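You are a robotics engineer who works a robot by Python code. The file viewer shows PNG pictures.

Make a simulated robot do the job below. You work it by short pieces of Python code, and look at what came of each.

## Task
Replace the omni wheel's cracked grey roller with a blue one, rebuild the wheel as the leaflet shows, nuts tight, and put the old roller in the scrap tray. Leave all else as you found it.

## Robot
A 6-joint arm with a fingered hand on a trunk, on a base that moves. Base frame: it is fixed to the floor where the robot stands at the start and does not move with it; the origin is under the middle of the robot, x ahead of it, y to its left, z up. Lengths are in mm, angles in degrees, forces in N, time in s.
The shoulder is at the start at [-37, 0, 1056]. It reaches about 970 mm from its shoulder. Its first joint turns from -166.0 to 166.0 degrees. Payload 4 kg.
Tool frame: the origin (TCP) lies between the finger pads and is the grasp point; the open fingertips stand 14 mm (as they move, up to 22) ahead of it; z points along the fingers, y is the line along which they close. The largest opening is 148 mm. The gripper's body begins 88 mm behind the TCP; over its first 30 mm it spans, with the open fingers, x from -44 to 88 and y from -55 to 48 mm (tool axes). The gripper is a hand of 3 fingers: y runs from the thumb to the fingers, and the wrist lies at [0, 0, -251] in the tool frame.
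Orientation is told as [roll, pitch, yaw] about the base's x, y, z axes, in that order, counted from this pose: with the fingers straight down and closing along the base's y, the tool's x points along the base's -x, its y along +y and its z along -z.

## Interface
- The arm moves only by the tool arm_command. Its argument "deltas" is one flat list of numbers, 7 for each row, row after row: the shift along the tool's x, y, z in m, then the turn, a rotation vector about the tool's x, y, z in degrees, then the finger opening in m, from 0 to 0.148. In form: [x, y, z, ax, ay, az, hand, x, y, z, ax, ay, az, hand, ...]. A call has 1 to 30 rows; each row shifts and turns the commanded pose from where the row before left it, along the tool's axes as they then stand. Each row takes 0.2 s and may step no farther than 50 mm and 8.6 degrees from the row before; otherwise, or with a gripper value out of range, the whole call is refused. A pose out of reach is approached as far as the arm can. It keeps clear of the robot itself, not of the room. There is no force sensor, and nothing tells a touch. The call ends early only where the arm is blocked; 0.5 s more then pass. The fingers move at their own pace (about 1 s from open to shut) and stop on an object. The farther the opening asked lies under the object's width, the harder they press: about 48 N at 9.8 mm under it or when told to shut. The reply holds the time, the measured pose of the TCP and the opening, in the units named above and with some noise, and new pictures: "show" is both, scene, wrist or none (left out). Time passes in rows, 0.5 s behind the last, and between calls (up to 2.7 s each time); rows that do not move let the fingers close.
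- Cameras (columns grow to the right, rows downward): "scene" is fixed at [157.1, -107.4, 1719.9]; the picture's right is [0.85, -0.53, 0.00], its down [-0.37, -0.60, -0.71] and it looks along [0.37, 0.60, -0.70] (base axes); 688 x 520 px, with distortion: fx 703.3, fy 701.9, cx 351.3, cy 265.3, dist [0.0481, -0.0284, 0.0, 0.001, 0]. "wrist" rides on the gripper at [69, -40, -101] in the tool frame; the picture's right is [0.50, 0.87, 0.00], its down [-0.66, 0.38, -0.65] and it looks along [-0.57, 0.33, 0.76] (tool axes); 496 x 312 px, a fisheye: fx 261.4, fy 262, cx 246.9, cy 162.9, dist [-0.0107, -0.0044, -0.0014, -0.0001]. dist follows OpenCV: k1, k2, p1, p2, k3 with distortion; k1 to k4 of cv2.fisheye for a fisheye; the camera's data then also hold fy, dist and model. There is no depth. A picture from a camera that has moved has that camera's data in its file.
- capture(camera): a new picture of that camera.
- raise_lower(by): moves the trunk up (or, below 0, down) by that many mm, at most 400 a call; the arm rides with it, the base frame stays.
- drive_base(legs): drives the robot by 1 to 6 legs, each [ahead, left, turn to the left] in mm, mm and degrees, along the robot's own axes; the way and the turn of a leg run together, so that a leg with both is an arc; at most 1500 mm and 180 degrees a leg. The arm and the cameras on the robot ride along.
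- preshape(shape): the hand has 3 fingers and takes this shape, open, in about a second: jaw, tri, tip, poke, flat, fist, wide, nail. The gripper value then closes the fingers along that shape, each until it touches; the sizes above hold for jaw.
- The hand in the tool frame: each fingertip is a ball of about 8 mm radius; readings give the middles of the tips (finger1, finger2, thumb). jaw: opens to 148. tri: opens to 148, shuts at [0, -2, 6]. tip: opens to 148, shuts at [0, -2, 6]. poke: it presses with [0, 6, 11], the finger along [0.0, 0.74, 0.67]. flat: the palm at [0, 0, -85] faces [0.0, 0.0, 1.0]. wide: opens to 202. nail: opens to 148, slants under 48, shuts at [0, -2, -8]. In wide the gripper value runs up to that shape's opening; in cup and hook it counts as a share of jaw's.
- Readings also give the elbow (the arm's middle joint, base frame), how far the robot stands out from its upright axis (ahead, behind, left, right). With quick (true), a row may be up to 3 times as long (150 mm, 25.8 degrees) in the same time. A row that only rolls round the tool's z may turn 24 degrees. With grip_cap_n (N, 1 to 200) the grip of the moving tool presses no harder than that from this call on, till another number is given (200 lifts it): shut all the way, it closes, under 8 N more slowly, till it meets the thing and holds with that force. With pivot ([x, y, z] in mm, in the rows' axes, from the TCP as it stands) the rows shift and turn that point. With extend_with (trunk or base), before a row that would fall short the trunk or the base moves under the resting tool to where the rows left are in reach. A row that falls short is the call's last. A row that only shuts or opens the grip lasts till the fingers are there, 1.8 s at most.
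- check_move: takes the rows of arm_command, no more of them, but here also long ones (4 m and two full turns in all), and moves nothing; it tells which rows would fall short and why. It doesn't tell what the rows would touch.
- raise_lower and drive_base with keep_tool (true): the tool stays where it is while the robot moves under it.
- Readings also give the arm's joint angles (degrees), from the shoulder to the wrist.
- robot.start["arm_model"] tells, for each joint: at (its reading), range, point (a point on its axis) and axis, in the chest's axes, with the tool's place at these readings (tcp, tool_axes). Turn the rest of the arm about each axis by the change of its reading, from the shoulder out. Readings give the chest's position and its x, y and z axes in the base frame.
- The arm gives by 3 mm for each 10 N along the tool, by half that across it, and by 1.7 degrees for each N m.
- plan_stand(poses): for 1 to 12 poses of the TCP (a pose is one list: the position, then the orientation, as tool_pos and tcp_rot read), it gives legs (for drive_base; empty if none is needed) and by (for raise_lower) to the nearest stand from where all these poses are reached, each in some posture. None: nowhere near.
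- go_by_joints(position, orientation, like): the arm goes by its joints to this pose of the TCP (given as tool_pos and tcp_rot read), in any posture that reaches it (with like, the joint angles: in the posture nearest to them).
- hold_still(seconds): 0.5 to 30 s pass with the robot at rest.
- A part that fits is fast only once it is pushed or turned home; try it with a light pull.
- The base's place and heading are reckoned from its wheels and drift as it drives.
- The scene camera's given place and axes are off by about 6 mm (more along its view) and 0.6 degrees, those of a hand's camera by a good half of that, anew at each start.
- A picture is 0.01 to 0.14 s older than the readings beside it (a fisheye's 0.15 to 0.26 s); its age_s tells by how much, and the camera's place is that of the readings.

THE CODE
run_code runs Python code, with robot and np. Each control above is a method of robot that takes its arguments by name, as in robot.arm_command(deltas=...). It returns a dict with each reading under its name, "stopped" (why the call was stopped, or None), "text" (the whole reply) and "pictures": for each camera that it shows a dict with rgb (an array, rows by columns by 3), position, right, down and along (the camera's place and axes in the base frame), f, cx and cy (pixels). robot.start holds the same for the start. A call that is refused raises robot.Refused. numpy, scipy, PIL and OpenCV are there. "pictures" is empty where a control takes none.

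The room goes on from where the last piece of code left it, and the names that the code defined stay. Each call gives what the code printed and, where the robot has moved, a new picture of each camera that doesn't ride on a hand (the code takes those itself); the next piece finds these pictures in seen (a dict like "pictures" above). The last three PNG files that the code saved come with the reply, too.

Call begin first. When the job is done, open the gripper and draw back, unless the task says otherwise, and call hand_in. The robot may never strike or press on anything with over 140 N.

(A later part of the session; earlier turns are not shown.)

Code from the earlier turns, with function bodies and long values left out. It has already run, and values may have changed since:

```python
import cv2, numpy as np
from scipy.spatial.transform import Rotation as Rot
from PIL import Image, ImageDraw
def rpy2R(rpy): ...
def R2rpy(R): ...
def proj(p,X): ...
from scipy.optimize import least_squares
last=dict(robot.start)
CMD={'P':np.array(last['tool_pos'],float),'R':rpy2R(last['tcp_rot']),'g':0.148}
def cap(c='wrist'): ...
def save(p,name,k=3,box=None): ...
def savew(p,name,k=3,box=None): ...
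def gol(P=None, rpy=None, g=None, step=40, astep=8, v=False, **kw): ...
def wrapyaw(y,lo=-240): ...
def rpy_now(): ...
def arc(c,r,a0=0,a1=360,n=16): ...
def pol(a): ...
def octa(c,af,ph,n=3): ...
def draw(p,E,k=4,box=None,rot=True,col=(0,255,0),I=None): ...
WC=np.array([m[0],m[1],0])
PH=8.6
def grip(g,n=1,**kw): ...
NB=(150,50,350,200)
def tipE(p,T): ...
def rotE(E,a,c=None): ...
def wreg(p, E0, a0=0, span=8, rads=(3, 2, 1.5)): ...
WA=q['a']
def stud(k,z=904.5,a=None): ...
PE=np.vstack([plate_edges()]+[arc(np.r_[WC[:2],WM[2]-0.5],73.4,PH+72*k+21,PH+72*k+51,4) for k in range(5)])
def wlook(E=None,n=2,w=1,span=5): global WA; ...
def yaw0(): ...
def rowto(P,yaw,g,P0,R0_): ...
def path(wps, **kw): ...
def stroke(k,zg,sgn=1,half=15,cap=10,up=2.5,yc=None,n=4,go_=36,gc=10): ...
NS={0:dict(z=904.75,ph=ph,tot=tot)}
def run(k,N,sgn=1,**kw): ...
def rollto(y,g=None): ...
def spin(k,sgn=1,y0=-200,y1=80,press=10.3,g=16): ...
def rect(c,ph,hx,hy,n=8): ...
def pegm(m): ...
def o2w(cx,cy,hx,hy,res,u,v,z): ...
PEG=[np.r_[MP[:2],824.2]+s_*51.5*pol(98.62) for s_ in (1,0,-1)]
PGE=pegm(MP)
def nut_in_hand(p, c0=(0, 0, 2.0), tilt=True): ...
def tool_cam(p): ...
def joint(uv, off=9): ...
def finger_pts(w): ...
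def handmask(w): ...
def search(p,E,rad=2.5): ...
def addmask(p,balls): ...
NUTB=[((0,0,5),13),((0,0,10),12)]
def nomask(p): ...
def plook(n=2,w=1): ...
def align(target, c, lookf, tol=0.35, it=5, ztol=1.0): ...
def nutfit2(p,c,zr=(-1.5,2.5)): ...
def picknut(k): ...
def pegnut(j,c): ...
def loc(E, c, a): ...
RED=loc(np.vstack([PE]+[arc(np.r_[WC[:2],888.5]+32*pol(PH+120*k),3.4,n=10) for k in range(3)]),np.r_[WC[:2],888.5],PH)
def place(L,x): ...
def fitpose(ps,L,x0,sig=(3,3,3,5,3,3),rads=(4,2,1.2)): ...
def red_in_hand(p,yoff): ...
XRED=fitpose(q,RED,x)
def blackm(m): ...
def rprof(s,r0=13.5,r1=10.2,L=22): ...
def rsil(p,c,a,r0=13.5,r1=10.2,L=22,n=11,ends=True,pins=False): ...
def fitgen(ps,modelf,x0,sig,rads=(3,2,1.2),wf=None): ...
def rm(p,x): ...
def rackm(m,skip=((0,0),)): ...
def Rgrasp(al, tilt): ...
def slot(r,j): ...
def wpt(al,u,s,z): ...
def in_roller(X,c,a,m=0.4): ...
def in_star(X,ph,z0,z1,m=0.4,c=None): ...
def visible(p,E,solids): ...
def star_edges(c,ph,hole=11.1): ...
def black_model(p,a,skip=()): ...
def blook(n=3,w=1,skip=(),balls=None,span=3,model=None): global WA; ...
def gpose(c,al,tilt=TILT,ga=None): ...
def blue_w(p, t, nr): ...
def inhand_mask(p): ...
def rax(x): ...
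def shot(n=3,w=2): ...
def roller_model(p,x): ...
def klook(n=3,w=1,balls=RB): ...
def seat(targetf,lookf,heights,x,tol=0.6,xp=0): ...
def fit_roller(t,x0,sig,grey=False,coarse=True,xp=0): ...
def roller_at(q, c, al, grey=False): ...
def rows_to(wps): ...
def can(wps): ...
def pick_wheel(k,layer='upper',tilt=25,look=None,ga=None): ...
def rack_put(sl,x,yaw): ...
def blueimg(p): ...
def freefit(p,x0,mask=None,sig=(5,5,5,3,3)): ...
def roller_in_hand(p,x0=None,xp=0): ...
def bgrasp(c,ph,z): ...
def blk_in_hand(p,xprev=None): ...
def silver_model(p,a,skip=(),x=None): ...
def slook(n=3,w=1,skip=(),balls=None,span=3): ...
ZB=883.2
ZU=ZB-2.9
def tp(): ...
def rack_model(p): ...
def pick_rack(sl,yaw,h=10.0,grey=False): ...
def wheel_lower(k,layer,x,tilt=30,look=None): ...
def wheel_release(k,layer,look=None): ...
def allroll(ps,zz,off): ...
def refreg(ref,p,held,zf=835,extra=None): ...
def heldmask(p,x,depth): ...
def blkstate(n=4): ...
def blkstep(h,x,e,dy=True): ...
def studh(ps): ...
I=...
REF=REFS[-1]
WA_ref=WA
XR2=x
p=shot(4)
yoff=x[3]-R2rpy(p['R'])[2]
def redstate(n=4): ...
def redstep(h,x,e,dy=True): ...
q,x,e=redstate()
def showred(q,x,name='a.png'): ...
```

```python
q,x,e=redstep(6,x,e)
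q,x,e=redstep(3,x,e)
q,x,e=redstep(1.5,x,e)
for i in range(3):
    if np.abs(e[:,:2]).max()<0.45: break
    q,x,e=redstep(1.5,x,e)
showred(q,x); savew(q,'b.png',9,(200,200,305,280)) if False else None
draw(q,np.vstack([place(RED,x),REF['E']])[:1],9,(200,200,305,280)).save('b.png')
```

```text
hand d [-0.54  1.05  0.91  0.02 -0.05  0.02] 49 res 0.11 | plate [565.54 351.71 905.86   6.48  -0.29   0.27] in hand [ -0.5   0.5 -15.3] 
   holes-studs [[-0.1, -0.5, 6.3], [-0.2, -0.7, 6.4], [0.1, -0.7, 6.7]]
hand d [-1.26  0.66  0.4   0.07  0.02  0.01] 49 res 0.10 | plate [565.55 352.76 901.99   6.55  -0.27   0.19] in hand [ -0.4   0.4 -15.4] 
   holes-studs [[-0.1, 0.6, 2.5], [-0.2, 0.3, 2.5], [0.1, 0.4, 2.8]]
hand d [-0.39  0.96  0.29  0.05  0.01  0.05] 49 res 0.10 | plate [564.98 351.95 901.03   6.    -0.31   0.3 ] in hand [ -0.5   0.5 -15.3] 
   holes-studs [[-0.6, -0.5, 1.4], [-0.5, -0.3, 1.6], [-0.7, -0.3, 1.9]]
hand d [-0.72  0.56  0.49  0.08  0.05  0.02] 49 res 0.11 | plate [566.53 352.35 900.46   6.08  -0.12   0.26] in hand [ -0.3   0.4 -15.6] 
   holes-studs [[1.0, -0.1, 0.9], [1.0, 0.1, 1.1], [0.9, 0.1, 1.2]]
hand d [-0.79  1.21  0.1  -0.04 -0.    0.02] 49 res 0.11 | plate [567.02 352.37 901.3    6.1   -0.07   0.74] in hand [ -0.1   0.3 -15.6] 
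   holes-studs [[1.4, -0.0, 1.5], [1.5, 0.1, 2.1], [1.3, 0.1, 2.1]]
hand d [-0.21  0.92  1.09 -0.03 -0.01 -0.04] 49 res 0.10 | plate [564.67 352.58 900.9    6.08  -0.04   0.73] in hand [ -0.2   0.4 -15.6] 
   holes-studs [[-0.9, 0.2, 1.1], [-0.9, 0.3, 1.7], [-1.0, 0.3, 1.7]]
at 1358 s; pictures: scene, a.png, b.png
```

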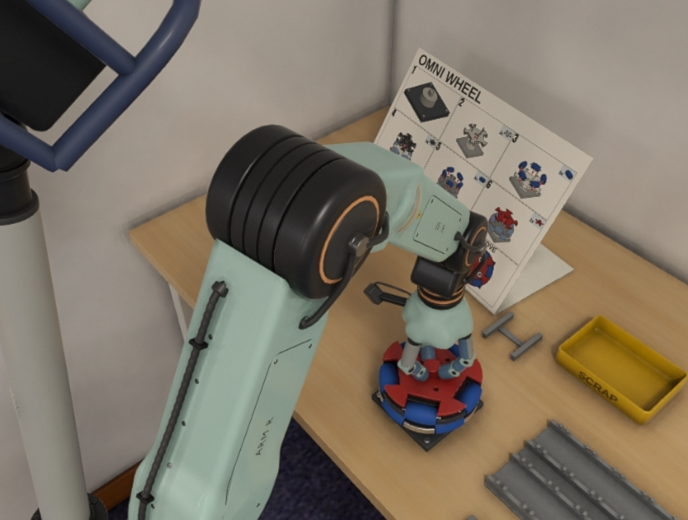

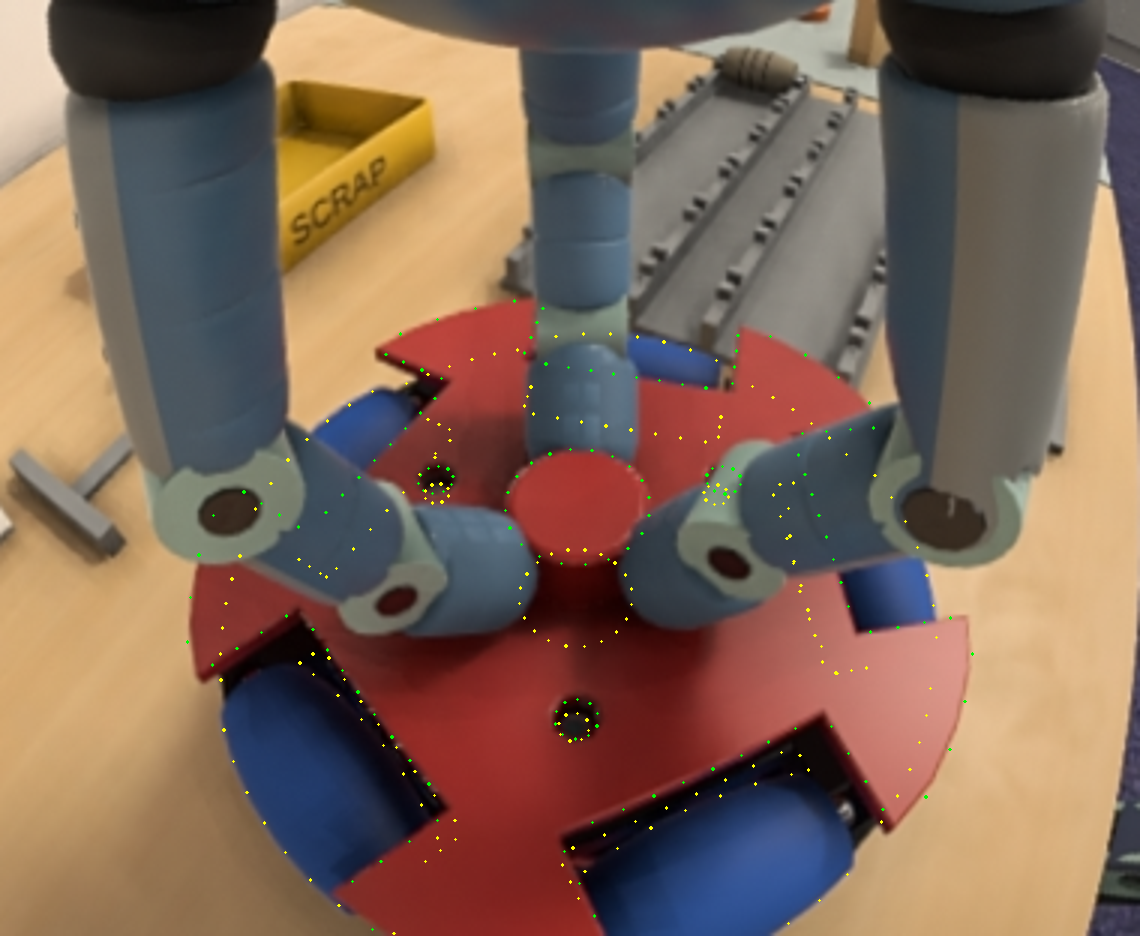

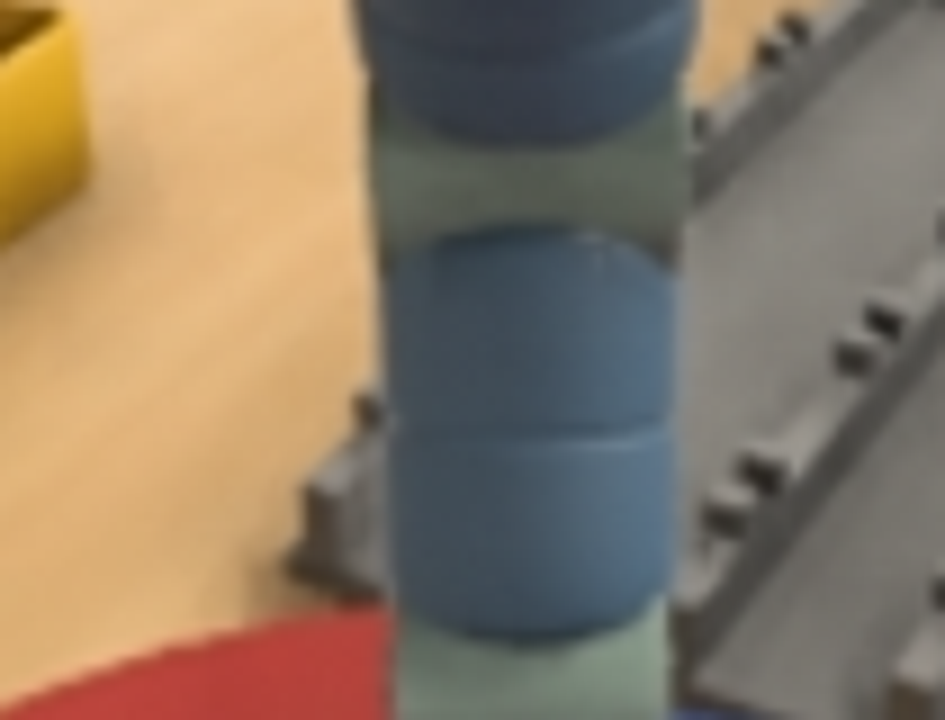

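```python
def redstep2(h,x,e,g=0.5):
    m_=e.mean(0); r=rpy_now(); r[2]-=0.5*(x[3]-(PH+WA_ref))
    gol(CMD['P']-[g*m_[0],g*m_[1],m_[2]-h],r,step=1.0); return redstate()
for i in range(3):
    if np.abs(e[:,:2]).max()<0.5: break
    q,x,e=redstep2(0.8,x,e)
for h in (-1,-2.5):
    q,x,e=redstep2(h,x,e)
    if max(abs(x[4]),abs(x[5]))>1.5 or e[:,2].mean()>h+1: print('resists'); break
showred(q,x)
```

```text
hand d [-0.45  1.82  0.48 -0.04 -0.01 -0.03] 49 res 0.13 | plate [565.65 352.03 900.28   6.2   -0.01   0.8 ] in hand [ -0.1   0.4 -15.6] 
   holes-studs [[0.0, -0.3, 0.4], [0.0, -0.3, 1.1], [-0.0, -0.3, 1.1]]
hand d [-0.64  0.38  0.29 -0.04 -0.01 -0.01] 49 res 0.13 | plate [564.85 352.69 898.78   6.09  -0.03   0.98] in hand [ -0.1   0.4 -15.6] 
   holes-studs [[-0.8, 0.3, -1.2], [-0.7, 0.4, -0.3], [-0.9, 0.4, -0.4]]
hand d [-1.19  1.29  0.45 -0.06 -0.   -0.06] 48 res 0.14 | plate [565.68 352.54 896.4    6.41  -0.14   1.27] in hand [  0.    0.4 -15.7] 
   holes-studs [[-0.0, 0.3, -3.7], [-0.1, 0.2, -2.6], [0.1, 0.2, -2.6]]
at 1361 s; pictures: scene, a.png
```

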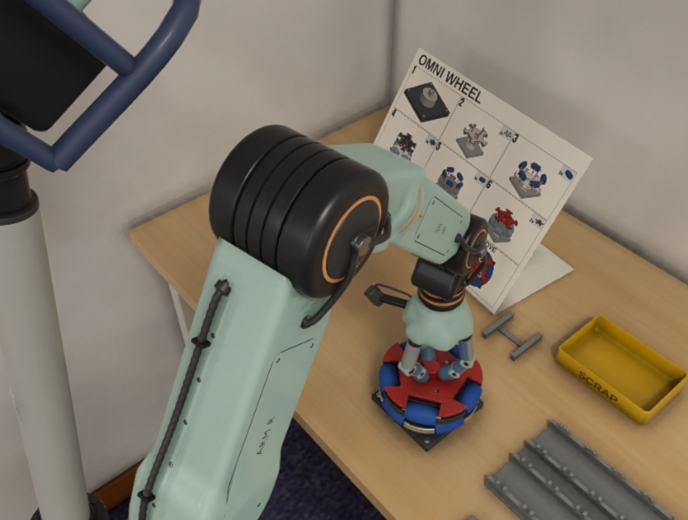

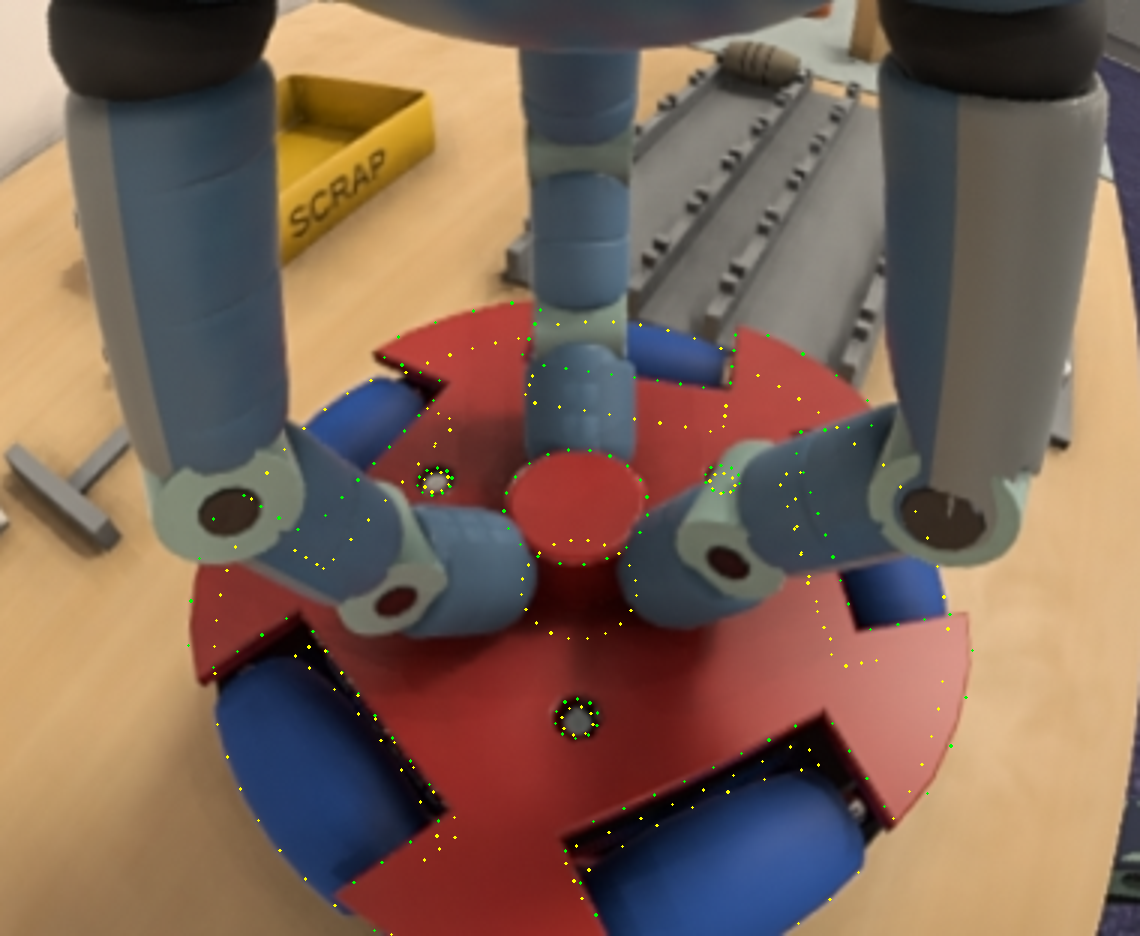

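```python
for h in (-5,-7.5,-9.5,-11,-12.3):
    q,x,e=redstep2(h,x,e)
    if max(abs(x[4]),abs(x[5]))>2.6 or e[:,2].mean()>h+1.2: print('resists'); break
showred(q,x)
```

```text
hand d [-0.27  0.24 -0.57 -0.08 -0.01 -0.05] 47 res 0.16 | plate [565.12 353.25 894.01   6.51  -0.23   0.97] in hand [  0.    0.3 -15.8] 
   holes-studs [[-0.5, 1.1, -5.9], [-0.6, 0.8, -5.2], [-0.4, 0.9, -5.1]]
hand d [-1.14  1.17  0.93 -0.1  -0.06 -0.07] 43 res 0.15 | plate [565.69 352.48 891.74   6.42  -0.24   0.81] in hand [ -0.1   0.1 -16. ] 
   holes-studs [[0.0, 0.3, -8.1], [-0.0, 0.1, -7.5], [0.1, 0.1, -7.4]]
hand d [-0.63  1.29  0.03 -0.07 -0.06 -0.05] 42 res 0.17 | plate [565.73 352.44 889.6    6.45  -0.21   0.64] in hand [  0.1   0.  -16.1] 
   holes-studs [[0.1, 0.2, -10.2], [0.0, 0.1, -9.7], [0.2, 0.1, -9.6]]
hand d [-0.21  1.68 -0.49 -0.09 -0.05 -0.04] 40 res 0.20 | plate [565.69 352.32 889.13   6.39   0.11   0.48] in hand [ -0.1   0.1 -16. ] 
   holes-studs [[0.1, 0.1, -10.5], [0.0, -0.0, -10.1], [0.1, -0.0, -10.2]]
hand d [-0.65  1.06  0.38 -0.08 -0.06 -0.02] 40 res 0.18 | plate [565.82 352.39 887.98   6.49   0.03  -0.26] in hand [ -0.9   0.3 -15.8] 
   holes-studs [[0.3, 0.2, -11.3], [0.2, 0.0, -11.5], [0.4, 0.0, -11.5]]
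at 1367 s; pictures: scene, a.png
```

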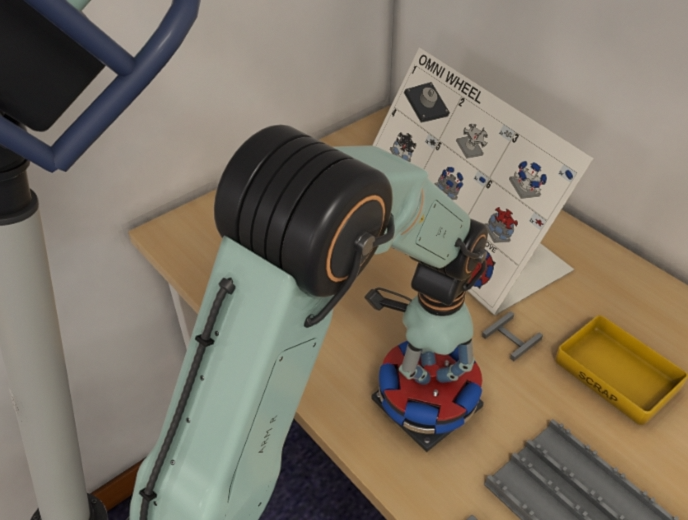

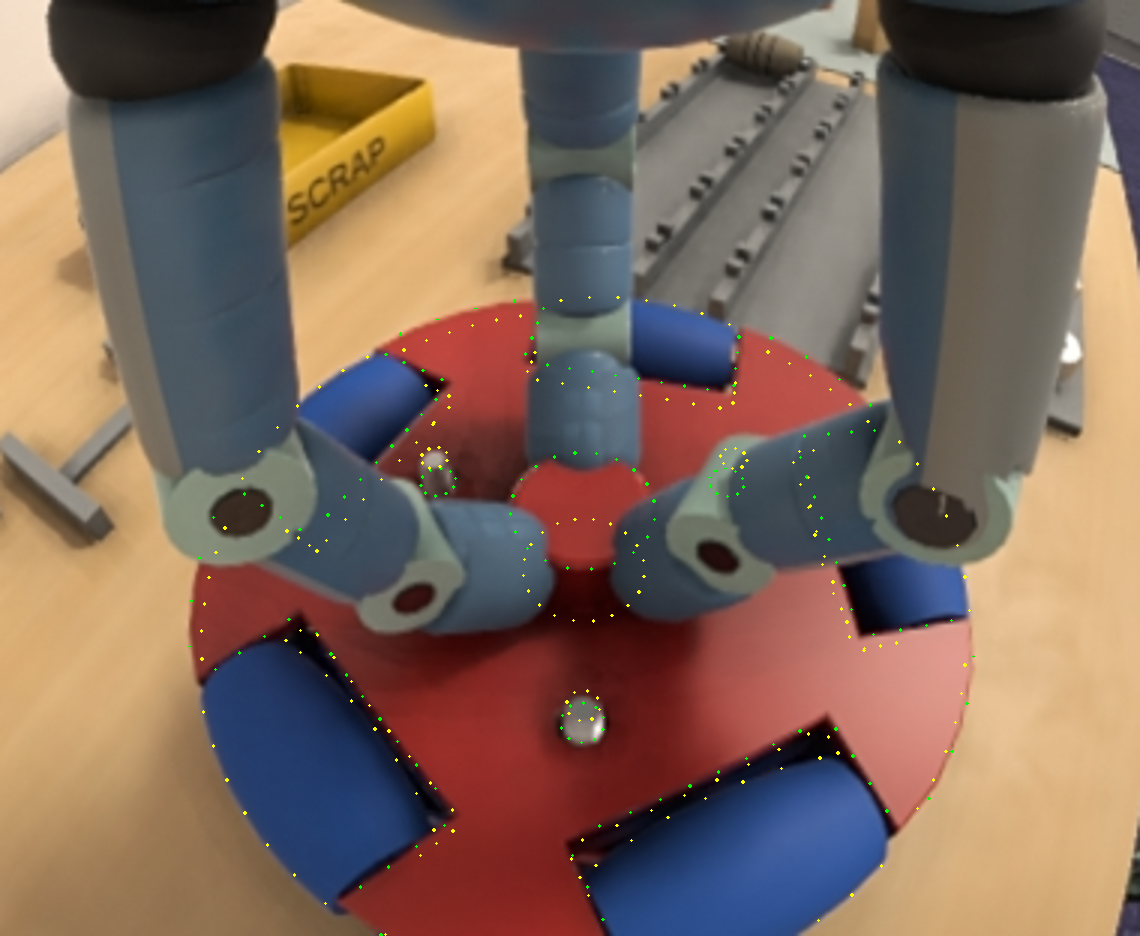

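```python
print(last['grip_width'],last['fingertips'])
grip(40,2); gol(CMD['P']+[0,0,12],step=4); gol(np.r_[WC[:2],940],step=15)
print(PE.shape,NB,NS,PEG)
```

```text
20.3 [[13.2, 6.0, 4.4], [-11.6, 5.7, 3.9], [-0.1, -13.7, 4.4]]
(120, 6) (150, 50, 350, 200) {0: {'z': np.float64(908.3281656785193), 'ph': np.float64(20.068010430065087), 'tot': np.float64(2041.2680104300653)}, 1: {'z': np.float64(908.9643847385598), 'ph': np.float64(18.572166432456356), 'tot': np.float64(1901.256283643222)}, 2: {'z': np.float64(908.5274204076178), 'ph': np.float64(6.103744274931554), 'tot': np.float64(1887.043328802553)}} [array([493.67, 151.01, 824.2 ]), array([501.39, 100.09, 824.2 ]), array([509.11,  49.17, 824.2 ])]
at 1370 s; pictures: scene
```

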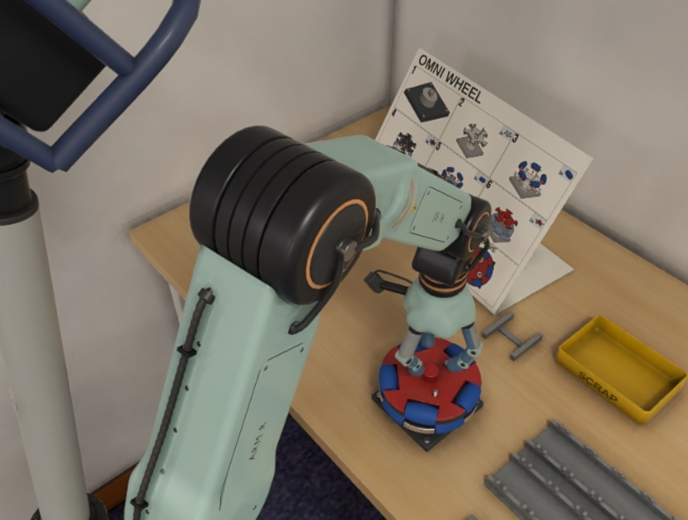

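```python
ps=[]
for yw in (-140,-81,-20):
    gol(np.r_[WC[:2],940],[0,0,yw],g=70); ps.append(wlook(n=4))
    print(ps[-1]['d'].round(2),WA)
for k in range(3):
    def mod(p,x): return arc(stud(k,896.5)+x,2.5,n=10)
    print('stud',k,fitgen(ps,mod,np.zeros(3),[2,2,3],(2,1.5,1.2)))
W=Image.new('RGB',(1440,1320))
for i,q in enumerate(ps): W.paste(draw(q,rotE(PE,WA),3,(130,60,370,280)),((i%2)*720,(i//2)*660))
W.save('a.png')
ZU_=ZU; print(allroll(ps,ZU+1.0,0).round(1))
```

```text
[ 0.93  0.21  0.33  0.02  0.   -0.  ] -2.029529523790235
[ 0.74  0.69  0.12 -0.01 -0.01 -0.  ] -2.3015935339105615
[ 0.56  0.77  0.   -0.   -0.01  0.  ] -2.4573919343517883
stud 0 [ 0.59 -0.03 -1.01]
stud 1 [ 0.29  0.38 -0.44]
stud 2 [ 0.66  0.53 -0.35]
[[ 0.   0.7  0.  -1.1 -1.6]
 [-0.7 -0.2 -0.5 -0.2  0.5]
 [-0.1 -1.2  1.2  0.1  3.3]
 [ 0.8 -0.7 -1.3  2.6  2.4]
 [ 0.4 -0.9 -0.1 -1.9 -2. ]]
at 1377 s; pictures: scene, a.png
```

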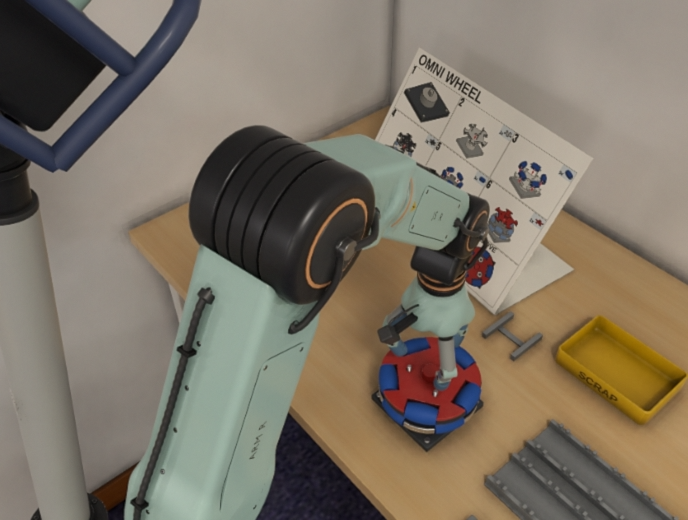

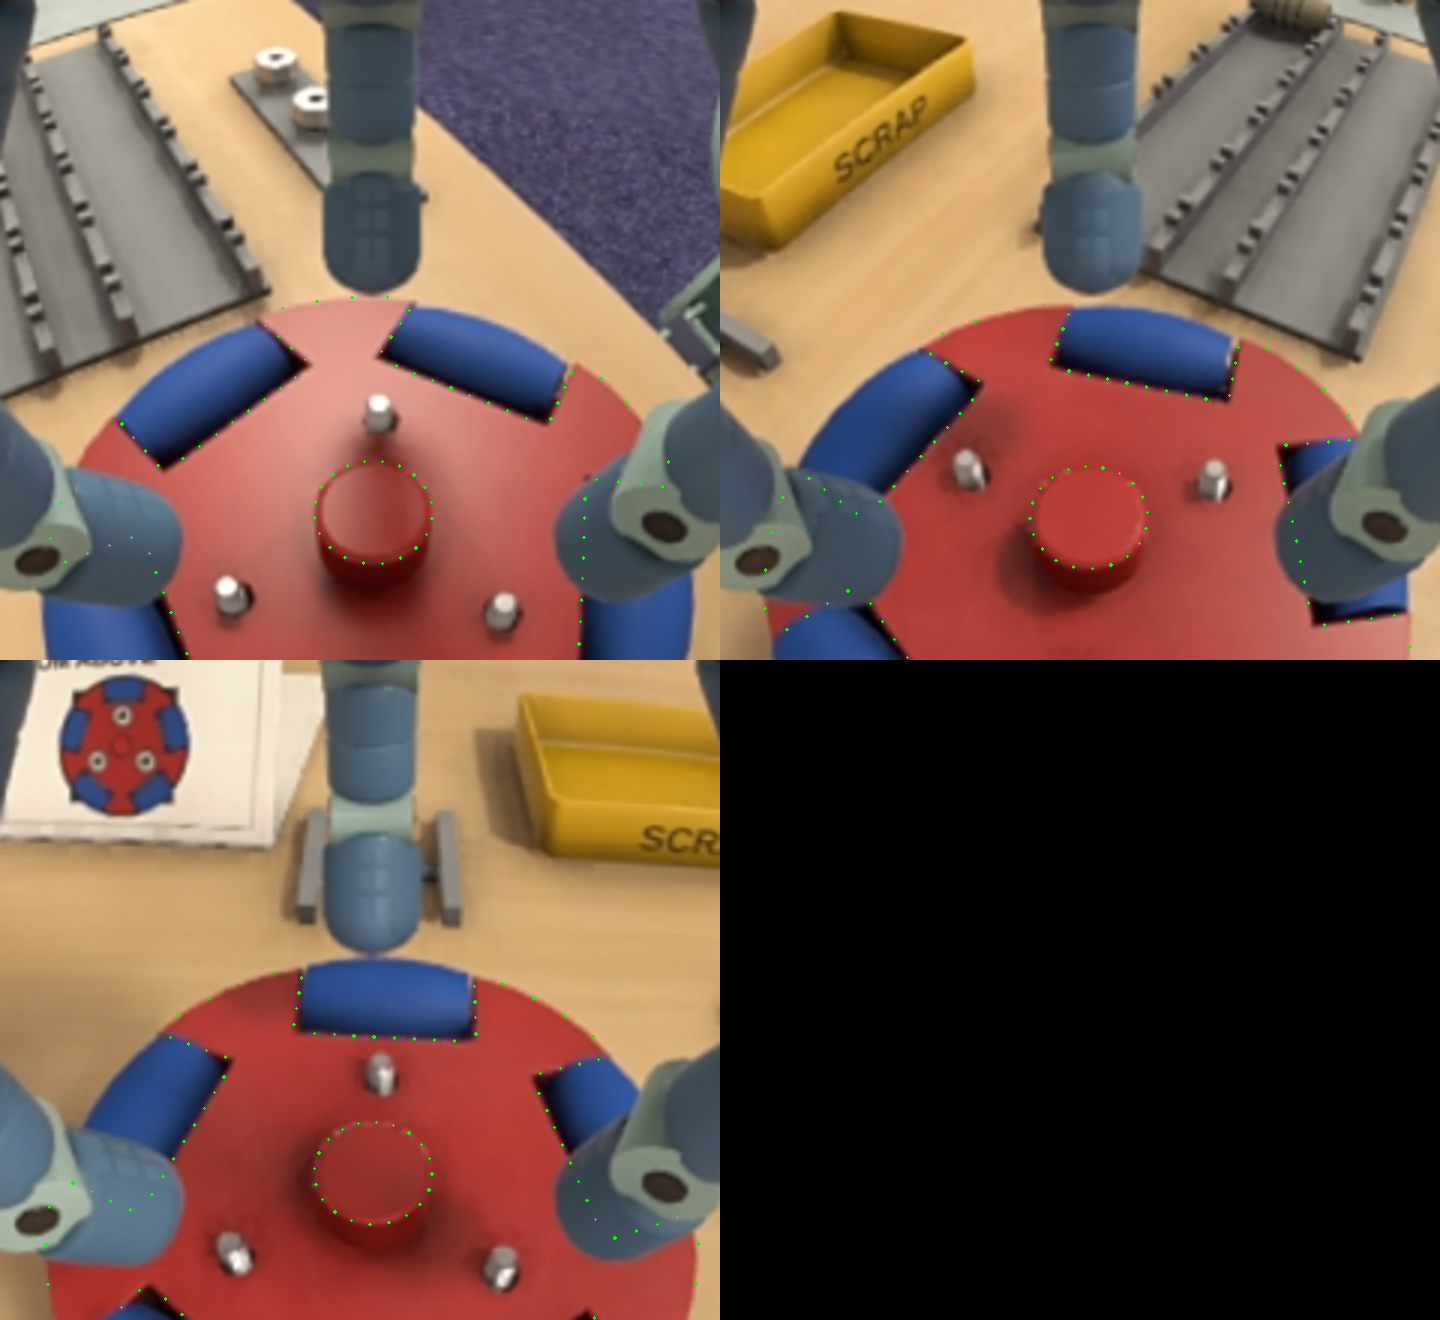

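```python
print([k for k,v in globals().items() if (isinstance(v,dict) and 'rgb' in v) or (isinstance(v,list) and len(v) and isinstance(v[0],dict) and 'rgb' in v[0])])
def sidepose(az,th=28,dist=105,z=880):
    # look along azimuth az at the wheel
    R=Rot.from_euler('z',az,degrees=True).as_matrix()@Rot.from_euler('y',-th,degrees=True).as_matrix()@rpy2R([0,0,-30])
    e=R2rpy(R); e[2]=wrapyaw(e[2],-245); P=np.r_[WC[:2],z]-dist*pol(az); return P,e
for az in (-100,-170,100,130):
    P,e=sidepose(az); print(az,P,e,can([(np.r_[P[:2],945],e),(P,e)]))
```

```text
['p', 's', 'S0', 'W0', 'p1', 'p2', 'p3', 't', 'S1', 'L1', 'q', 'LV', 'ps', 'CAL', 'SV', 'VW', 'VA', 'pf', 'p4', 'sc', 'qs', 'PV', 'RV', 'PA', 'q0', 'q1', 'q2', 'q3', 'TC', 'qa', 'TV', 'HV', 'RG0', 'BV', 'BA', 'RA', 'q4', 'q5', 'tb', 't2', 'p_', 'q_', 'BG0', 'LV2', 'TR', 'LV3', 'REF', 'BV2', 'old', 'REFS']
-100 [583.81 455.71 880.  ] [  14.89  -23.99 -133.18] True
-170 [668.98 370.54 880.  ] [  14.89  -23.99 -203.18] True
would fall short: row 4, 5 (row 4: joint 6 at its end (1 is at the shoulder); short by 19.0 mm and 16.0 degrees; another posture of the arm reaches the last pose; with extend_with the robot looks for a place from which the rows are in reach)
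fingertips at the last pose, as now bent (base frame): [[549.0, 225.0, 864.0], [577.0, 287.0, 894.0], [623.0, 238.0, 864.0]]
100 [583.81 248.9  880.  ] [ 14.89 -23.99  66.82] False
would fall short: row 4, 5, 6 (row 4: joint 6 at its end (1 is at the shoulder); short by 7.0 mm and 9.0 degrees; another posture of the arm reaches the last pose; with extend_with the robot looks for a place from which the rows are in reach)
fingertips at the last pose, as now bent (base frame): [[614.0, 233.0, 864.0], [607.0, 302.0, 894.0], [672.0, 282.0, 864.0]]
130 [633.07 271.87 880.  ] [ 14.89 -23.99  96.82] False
at 1377 s; pictures: scene
```

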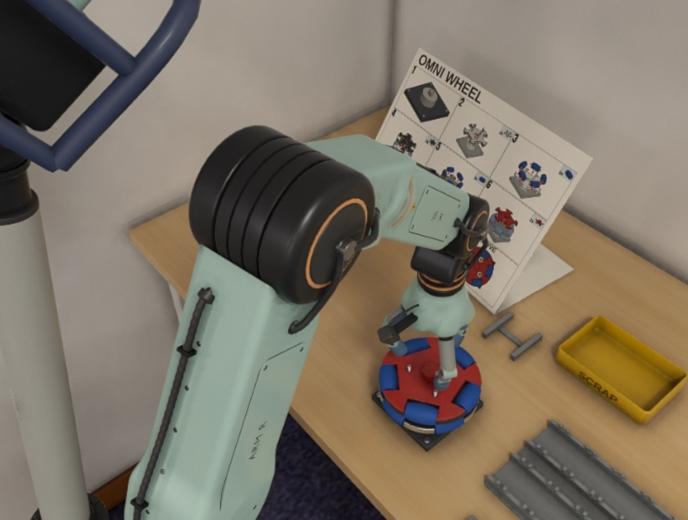

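```python
P,e=sidepose(-80,th=28,dist=150,z=885); print(P,e)
assert can([(np.r_[P[:2],945],[0,0,e[2]]),(np.r_[P[:2],945],e),(P,e)])
gol(np.r_[P[:2],945],[0,0,e[2]],g=70); gol(None,e); gol(P,step=20)
p=shot(8); SIDE=p
uv=proj(p,np.array([np.r_[WC[:2],880]]))[0]; print(uv,p['position'] if 'position' in p else '')
I=Image.fromarray(p['rgb']).crop((int(uv[0])-100,int(uv[1])-55,int(uv[0])+100,int(uv[1])+45)).rotate(180).resize((1400,700),Image.BICUBIC); I.save('a.png')
```

```text
[539.53 500.03 885.  ] [  14.89  -23.99 -113.18]
248.28659512348145 [519.28 612.66 936.68]
Traceback (most recent call last):
  File "code125", line 6, in <module>
    I=Image.fromarray(p['rgb']).crop((int(uv[0])-100,int(uv[1])-55,int(uv[0])+100,int(uv[1])+45)).rotate(180).resize((1400,700),Image.BICUBIC); I.save('a.png')
                                          ~~^^^
IndexError: invalid index to scalar variable.
at 1383 s; pictures: scene
```

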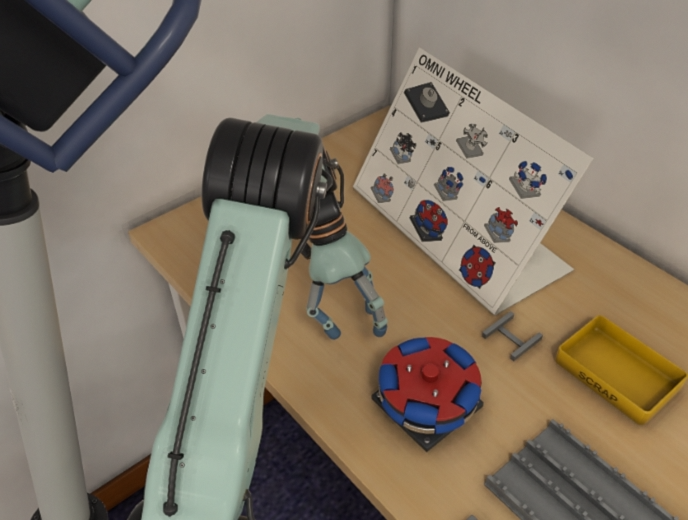

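```python
uv=np.ravel(proj(p,np.array([np.r_[WC[:2],880]])))
I=Image.fromarray(p['rgb']).crop((int(uv[0])-100,int(uv[1])-55,int(uv[0])+100,int(uv[1])+45)).rotate(180).resize((1400,700),Image.BICUBIC); I.save('a.png')
s=cap('scene'); save(s,'b.png',8,(365,325,495,460))
```

```text
at 1383 s; pictures: a.png, b.png
```

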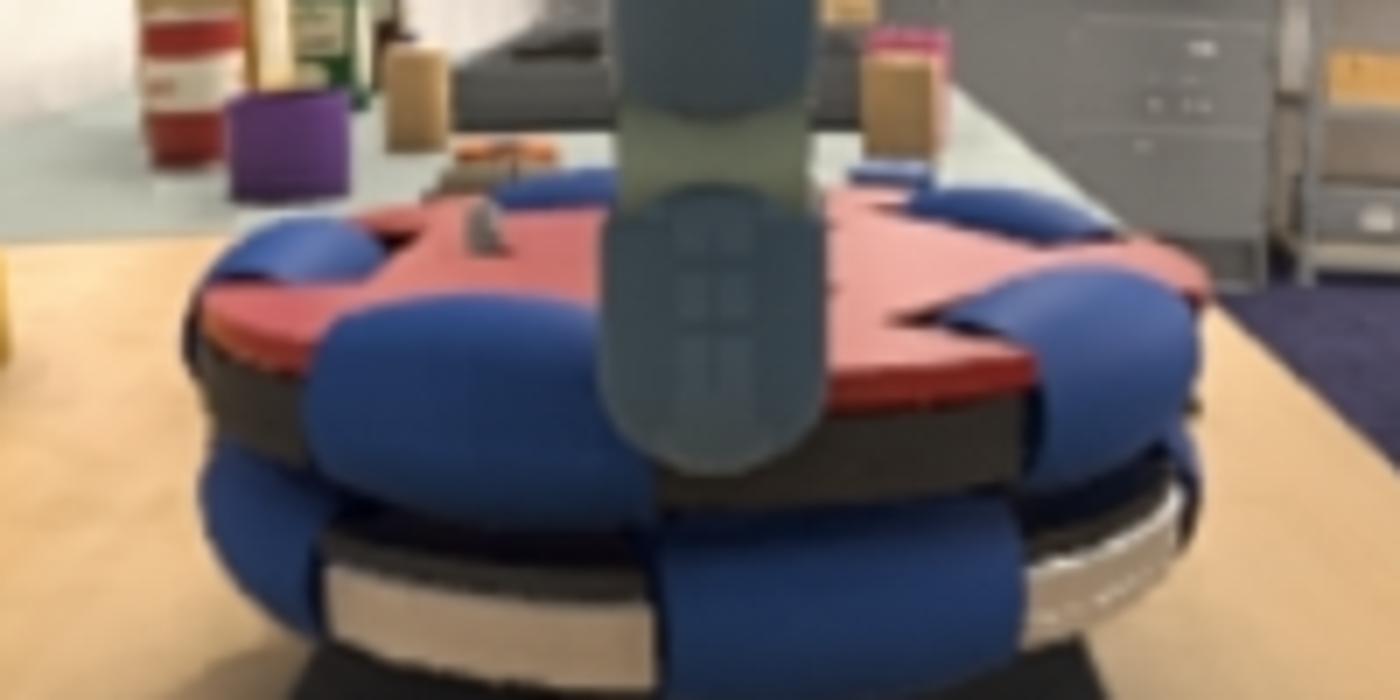

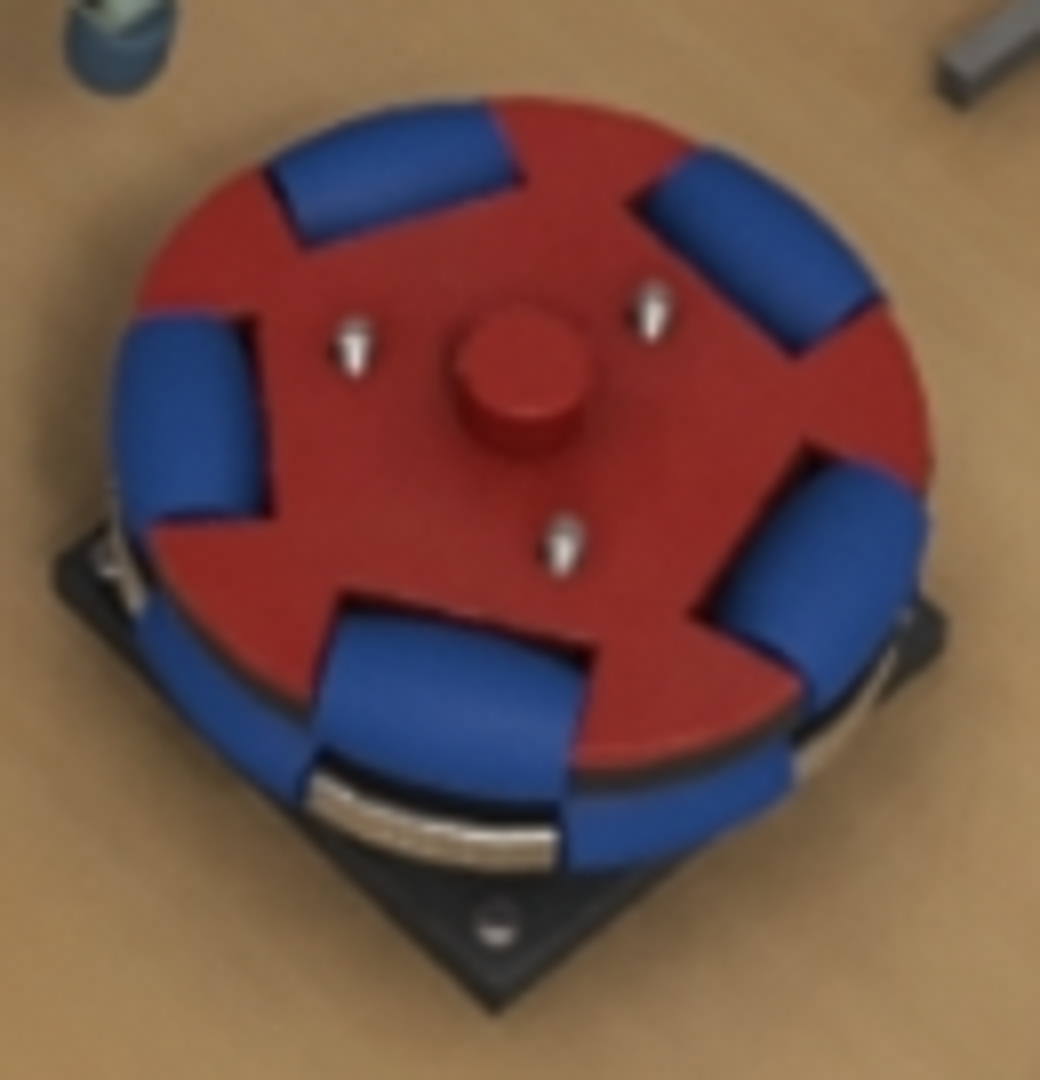

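```python
gol(np.r_[CMD['P'][:2],950],step=20); gol(None,[0,0,rpy_now()[2]])
gol(np.r_[PEG[0][:2],950],[0,0,-21.4],g=38,step=30); gol(PEG[0]+[0,0,60],step=20)
q=plook(); print(q['d']); 
gol(PEG[0]+[0,0,36],step=10); q=plook(); print(q['d'],q['P']-PEG[0])
c,xx,E=nut_in_hand(nomask(q),q['R'].T@(PEG[0]+[0,0,16]-q['P'])); print(q['P']+q['R']@c-PEG[0],xx)
draw(q,np.vstack([E,PGE]),3,(60,0,440,312)).save('a.png')
```

```text
[-0.07  0.44  0.38  0.    0.   -0.01]
[ 0.1  -0.19  0.06  0.01  0.   -0.04] [ 0.1  -1.25 36.58]
[-0.56 -0.56 17.22] [21.95 -0.96  1.78]
at 1391 s; pictures: scene, a.png
```

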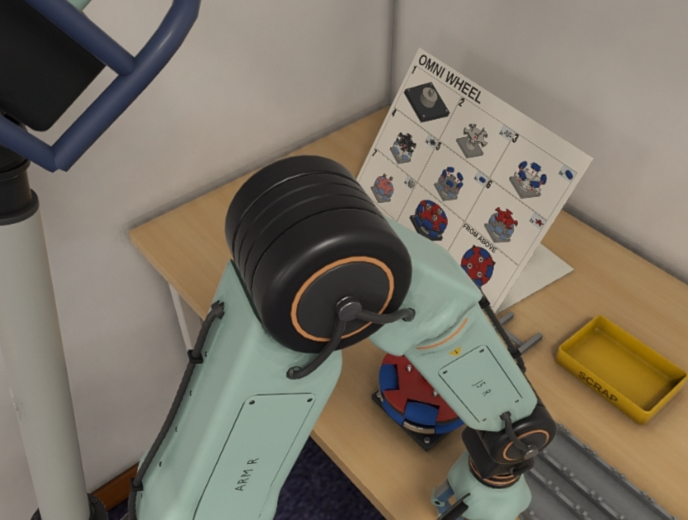

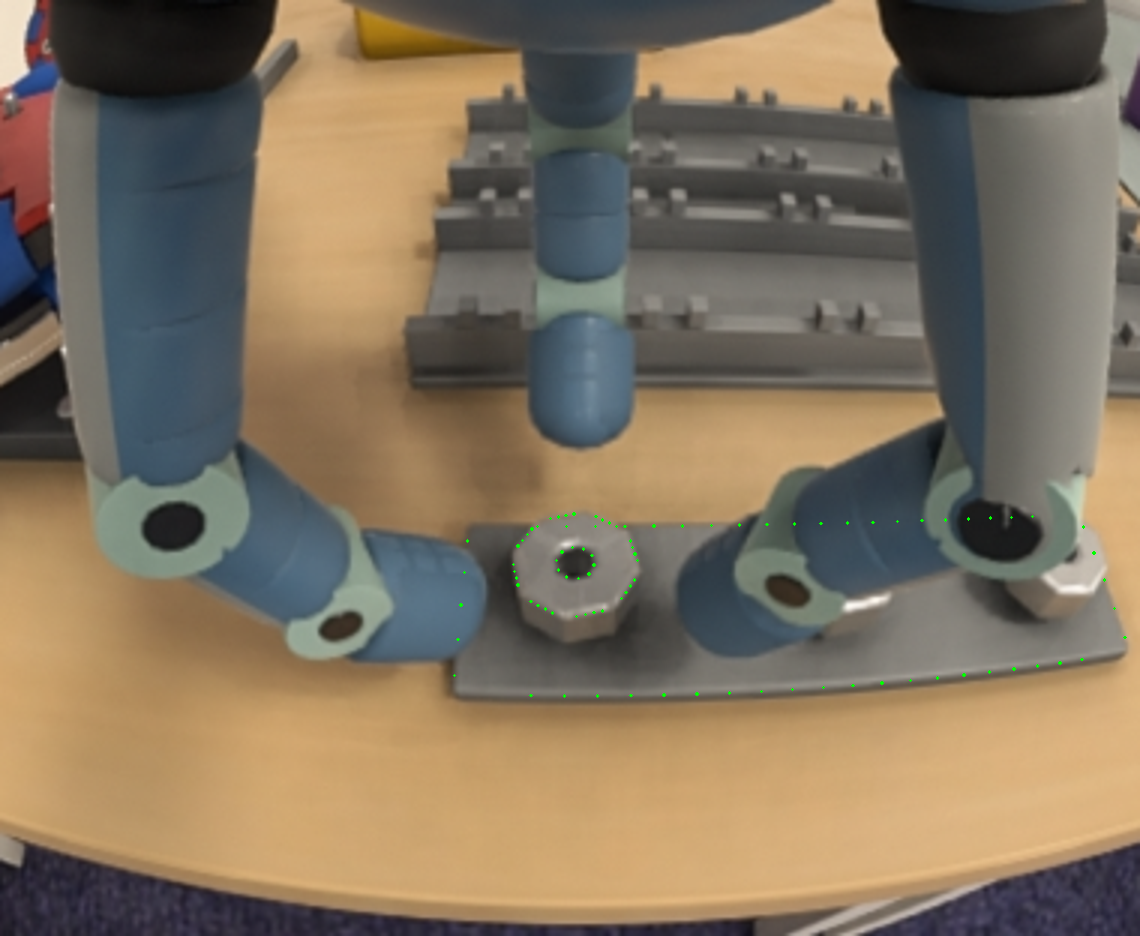

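```python
def pick_nut(j):
    gol(np.r_[CMD['P'][:2],max(CMD['P'][2],860)]); 
    if np.linalg.norm(CMD['P'][:2]-PEG[j][:2])>10:
        gol(np.r_[CMD['P'][:2],950],step=25); gol(np.r_[PEG[j][:2],950],[0,0,-21.4],g=38,step=30); gol(PEG[j]+[0,0,36],step=25)
    q=plook(); c,xx,E=nut_in_hand(nomask(q),q['R'].T@(PEG[j]+[0,0,16.5]-q['P'])); N=q['P']+q['R']@c; print('nut',N-PEG[j],xx)
    T=np.r_[0.5*(N[:2]+PEG[j][:2]),PEG[j][2]+16+2.5]
    gol(T+[0,0,4],step=7); plook(1); gol(T,step=3); q=align(T,np.zeros(3),plook,tol=0.7,it=3)
    grip(10,2,grip_cap_n=10); print(last['grip_width'],last['fingertips'])
    gol(CMD['P']+[0,0,6],step=2); gol(CMD['P']+[0,0,12],step=4)
    p=shot(3,1); c,xx,E=nut_in_hand(nomask(p)); print('in hand',c,xx,last['grip_width'])
    return c,xx,draw(p,E,4,(150,50,350,200))
c,xx,I=pick_nut(0); I.save('a.png')
```

```text
nut [-0.61 -0.83 17.25] [22.4  -0.7   1.96]
  align [-0.19  0.27 -0.4 ]
20.6 [[14.8, 8.8, 5.4], [-15.6, 9.4, 4.3], [-0.2, -16.7, 4.8]]
in hand [-1.66  0.54  3.25] [20.75 -2.35 -1.15] 20.5
at 1397 s; pictures: scene, a.png
```

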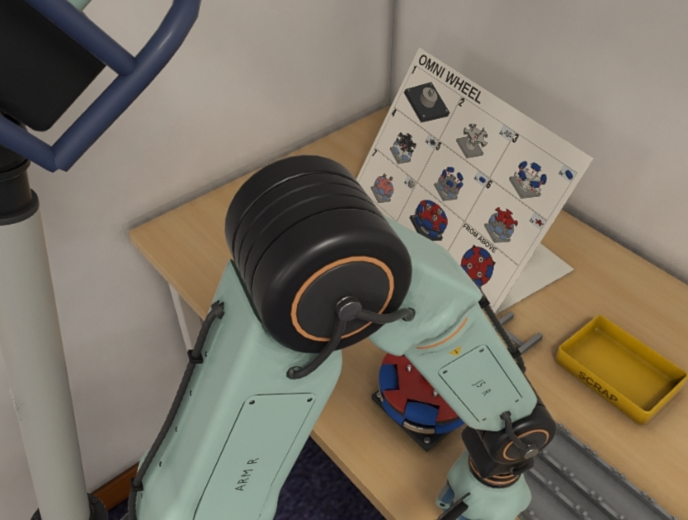

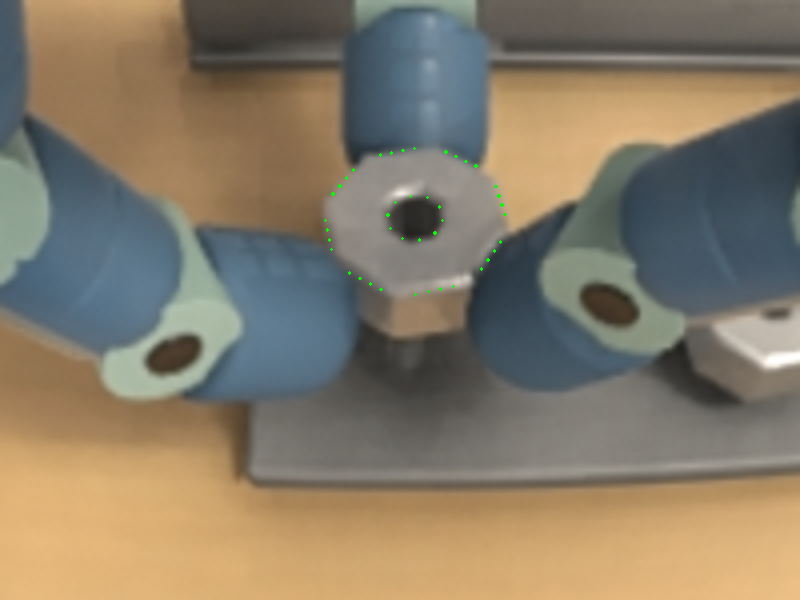

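```python
SO=np.array([0.5,0.3,0])
def wlookn(n=3,w=1,span=2):
    global WA
    q=wreg(addmask(shot(n,w),NUTB),PE,WA,span); WA=q['a']; CMD['P']=q['P'].copy(); return q
def nut_full(p,c0,x0):
    # top face + near bottom edges + near vertical edges; returns top centre (tool), [ph,rx,ry], bottom centre(tool)
    P,R=p['P'],p['R']; c=P+R@np.array(c0,float); cam=np.array(p['position'])
    def mod(x,sel=None):
        top=np.vstack([octa(np.zeros(3),22.1,x[3],4),arc(np.zeros(3),3.45,n=10)]); bot=octa(np.array([0,0,-16.]),22.1,x[3],4)
        d=(cam-c)[:2]; d/=np.linalg.norm(d)
        if sel is None: sel=(bot[:,:2]@d)>8.2
        E=np.vstack([top,bot[sel]]); T=Rot.from_rotvec(np.radians([x[4],x[5],0])).as_matrix()
        return np.c_[E[:,:3]@T.T+c+x[:3],E[:,3:]@T.T],sel,T
    x=np.r_[0,0,0,x0]; sel=mod(x)[1]
    for rad in (2,1.2):
        t,nr,w=search(p,mod(x,sel)[0],rad)
        def f(x):
            e=((proj(p,mod(x,sel)[0][:,:3])-t)*nr).sum(1); return np.r_[x[2]/1.5,x[4:]/5,w*np.sign(e)*np.sqrt(np.log1p((e/0.6)**2))*2]
        x=least_squares(f,x).x
    E,_,T=mod(x,sel); top=c+x[:3]; bot=top+T@[0,0,-16]
    return R.T@(top-P),x[3:],R.T@(bot-P),E
def nutm(q,c=(0,0,2.5)):
    p=nomask(q); c,xx,E=nut_in_hand(p,c); return nut_full(p,c,xx)
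gol(np.r_[CMD['P'][:2],950],step=20); gol(stud(0,950),[0,0,yaw0()],step=25); gol(stud(0,932),step=10)
for i in range(3):
    q=wlookn(4); c,xx,b,E=nutm(q); print(c.round(2),xx.round(1),b.round(2),q['d'].round(2),WA)
draw(q,np.vstack([E,arc(stud(0,896)+SO,2.5,n=10),rotE(PE,WA)]),5,(150,40,350,200)).save('a.png')
```

```text
[-0.71 -0.02  1.81] [17.9 -2.4 -0.7] [-1.09 -0.57 17.8 ] [ 0.75  0.21  0.75  0.    0.   -0.  ] -2.239081468793055
[-0.5  -0.1   1.57] [17.5 -2.6 -0.7] [-0.91 -0.7  17.55] [ 0.61  0.19  0.66  0.    0.   -0.  ] -2.257700732958843
[-0.53 -0.09  1.62] [17.7 -2.7 -0.7] [-0.95 -0.72 17.6 ] [ 0.62  0.19  0.73  0.01  0.   -0.  ] -2.248085716161624
at 1403 s; pictures: scene, a.png
```

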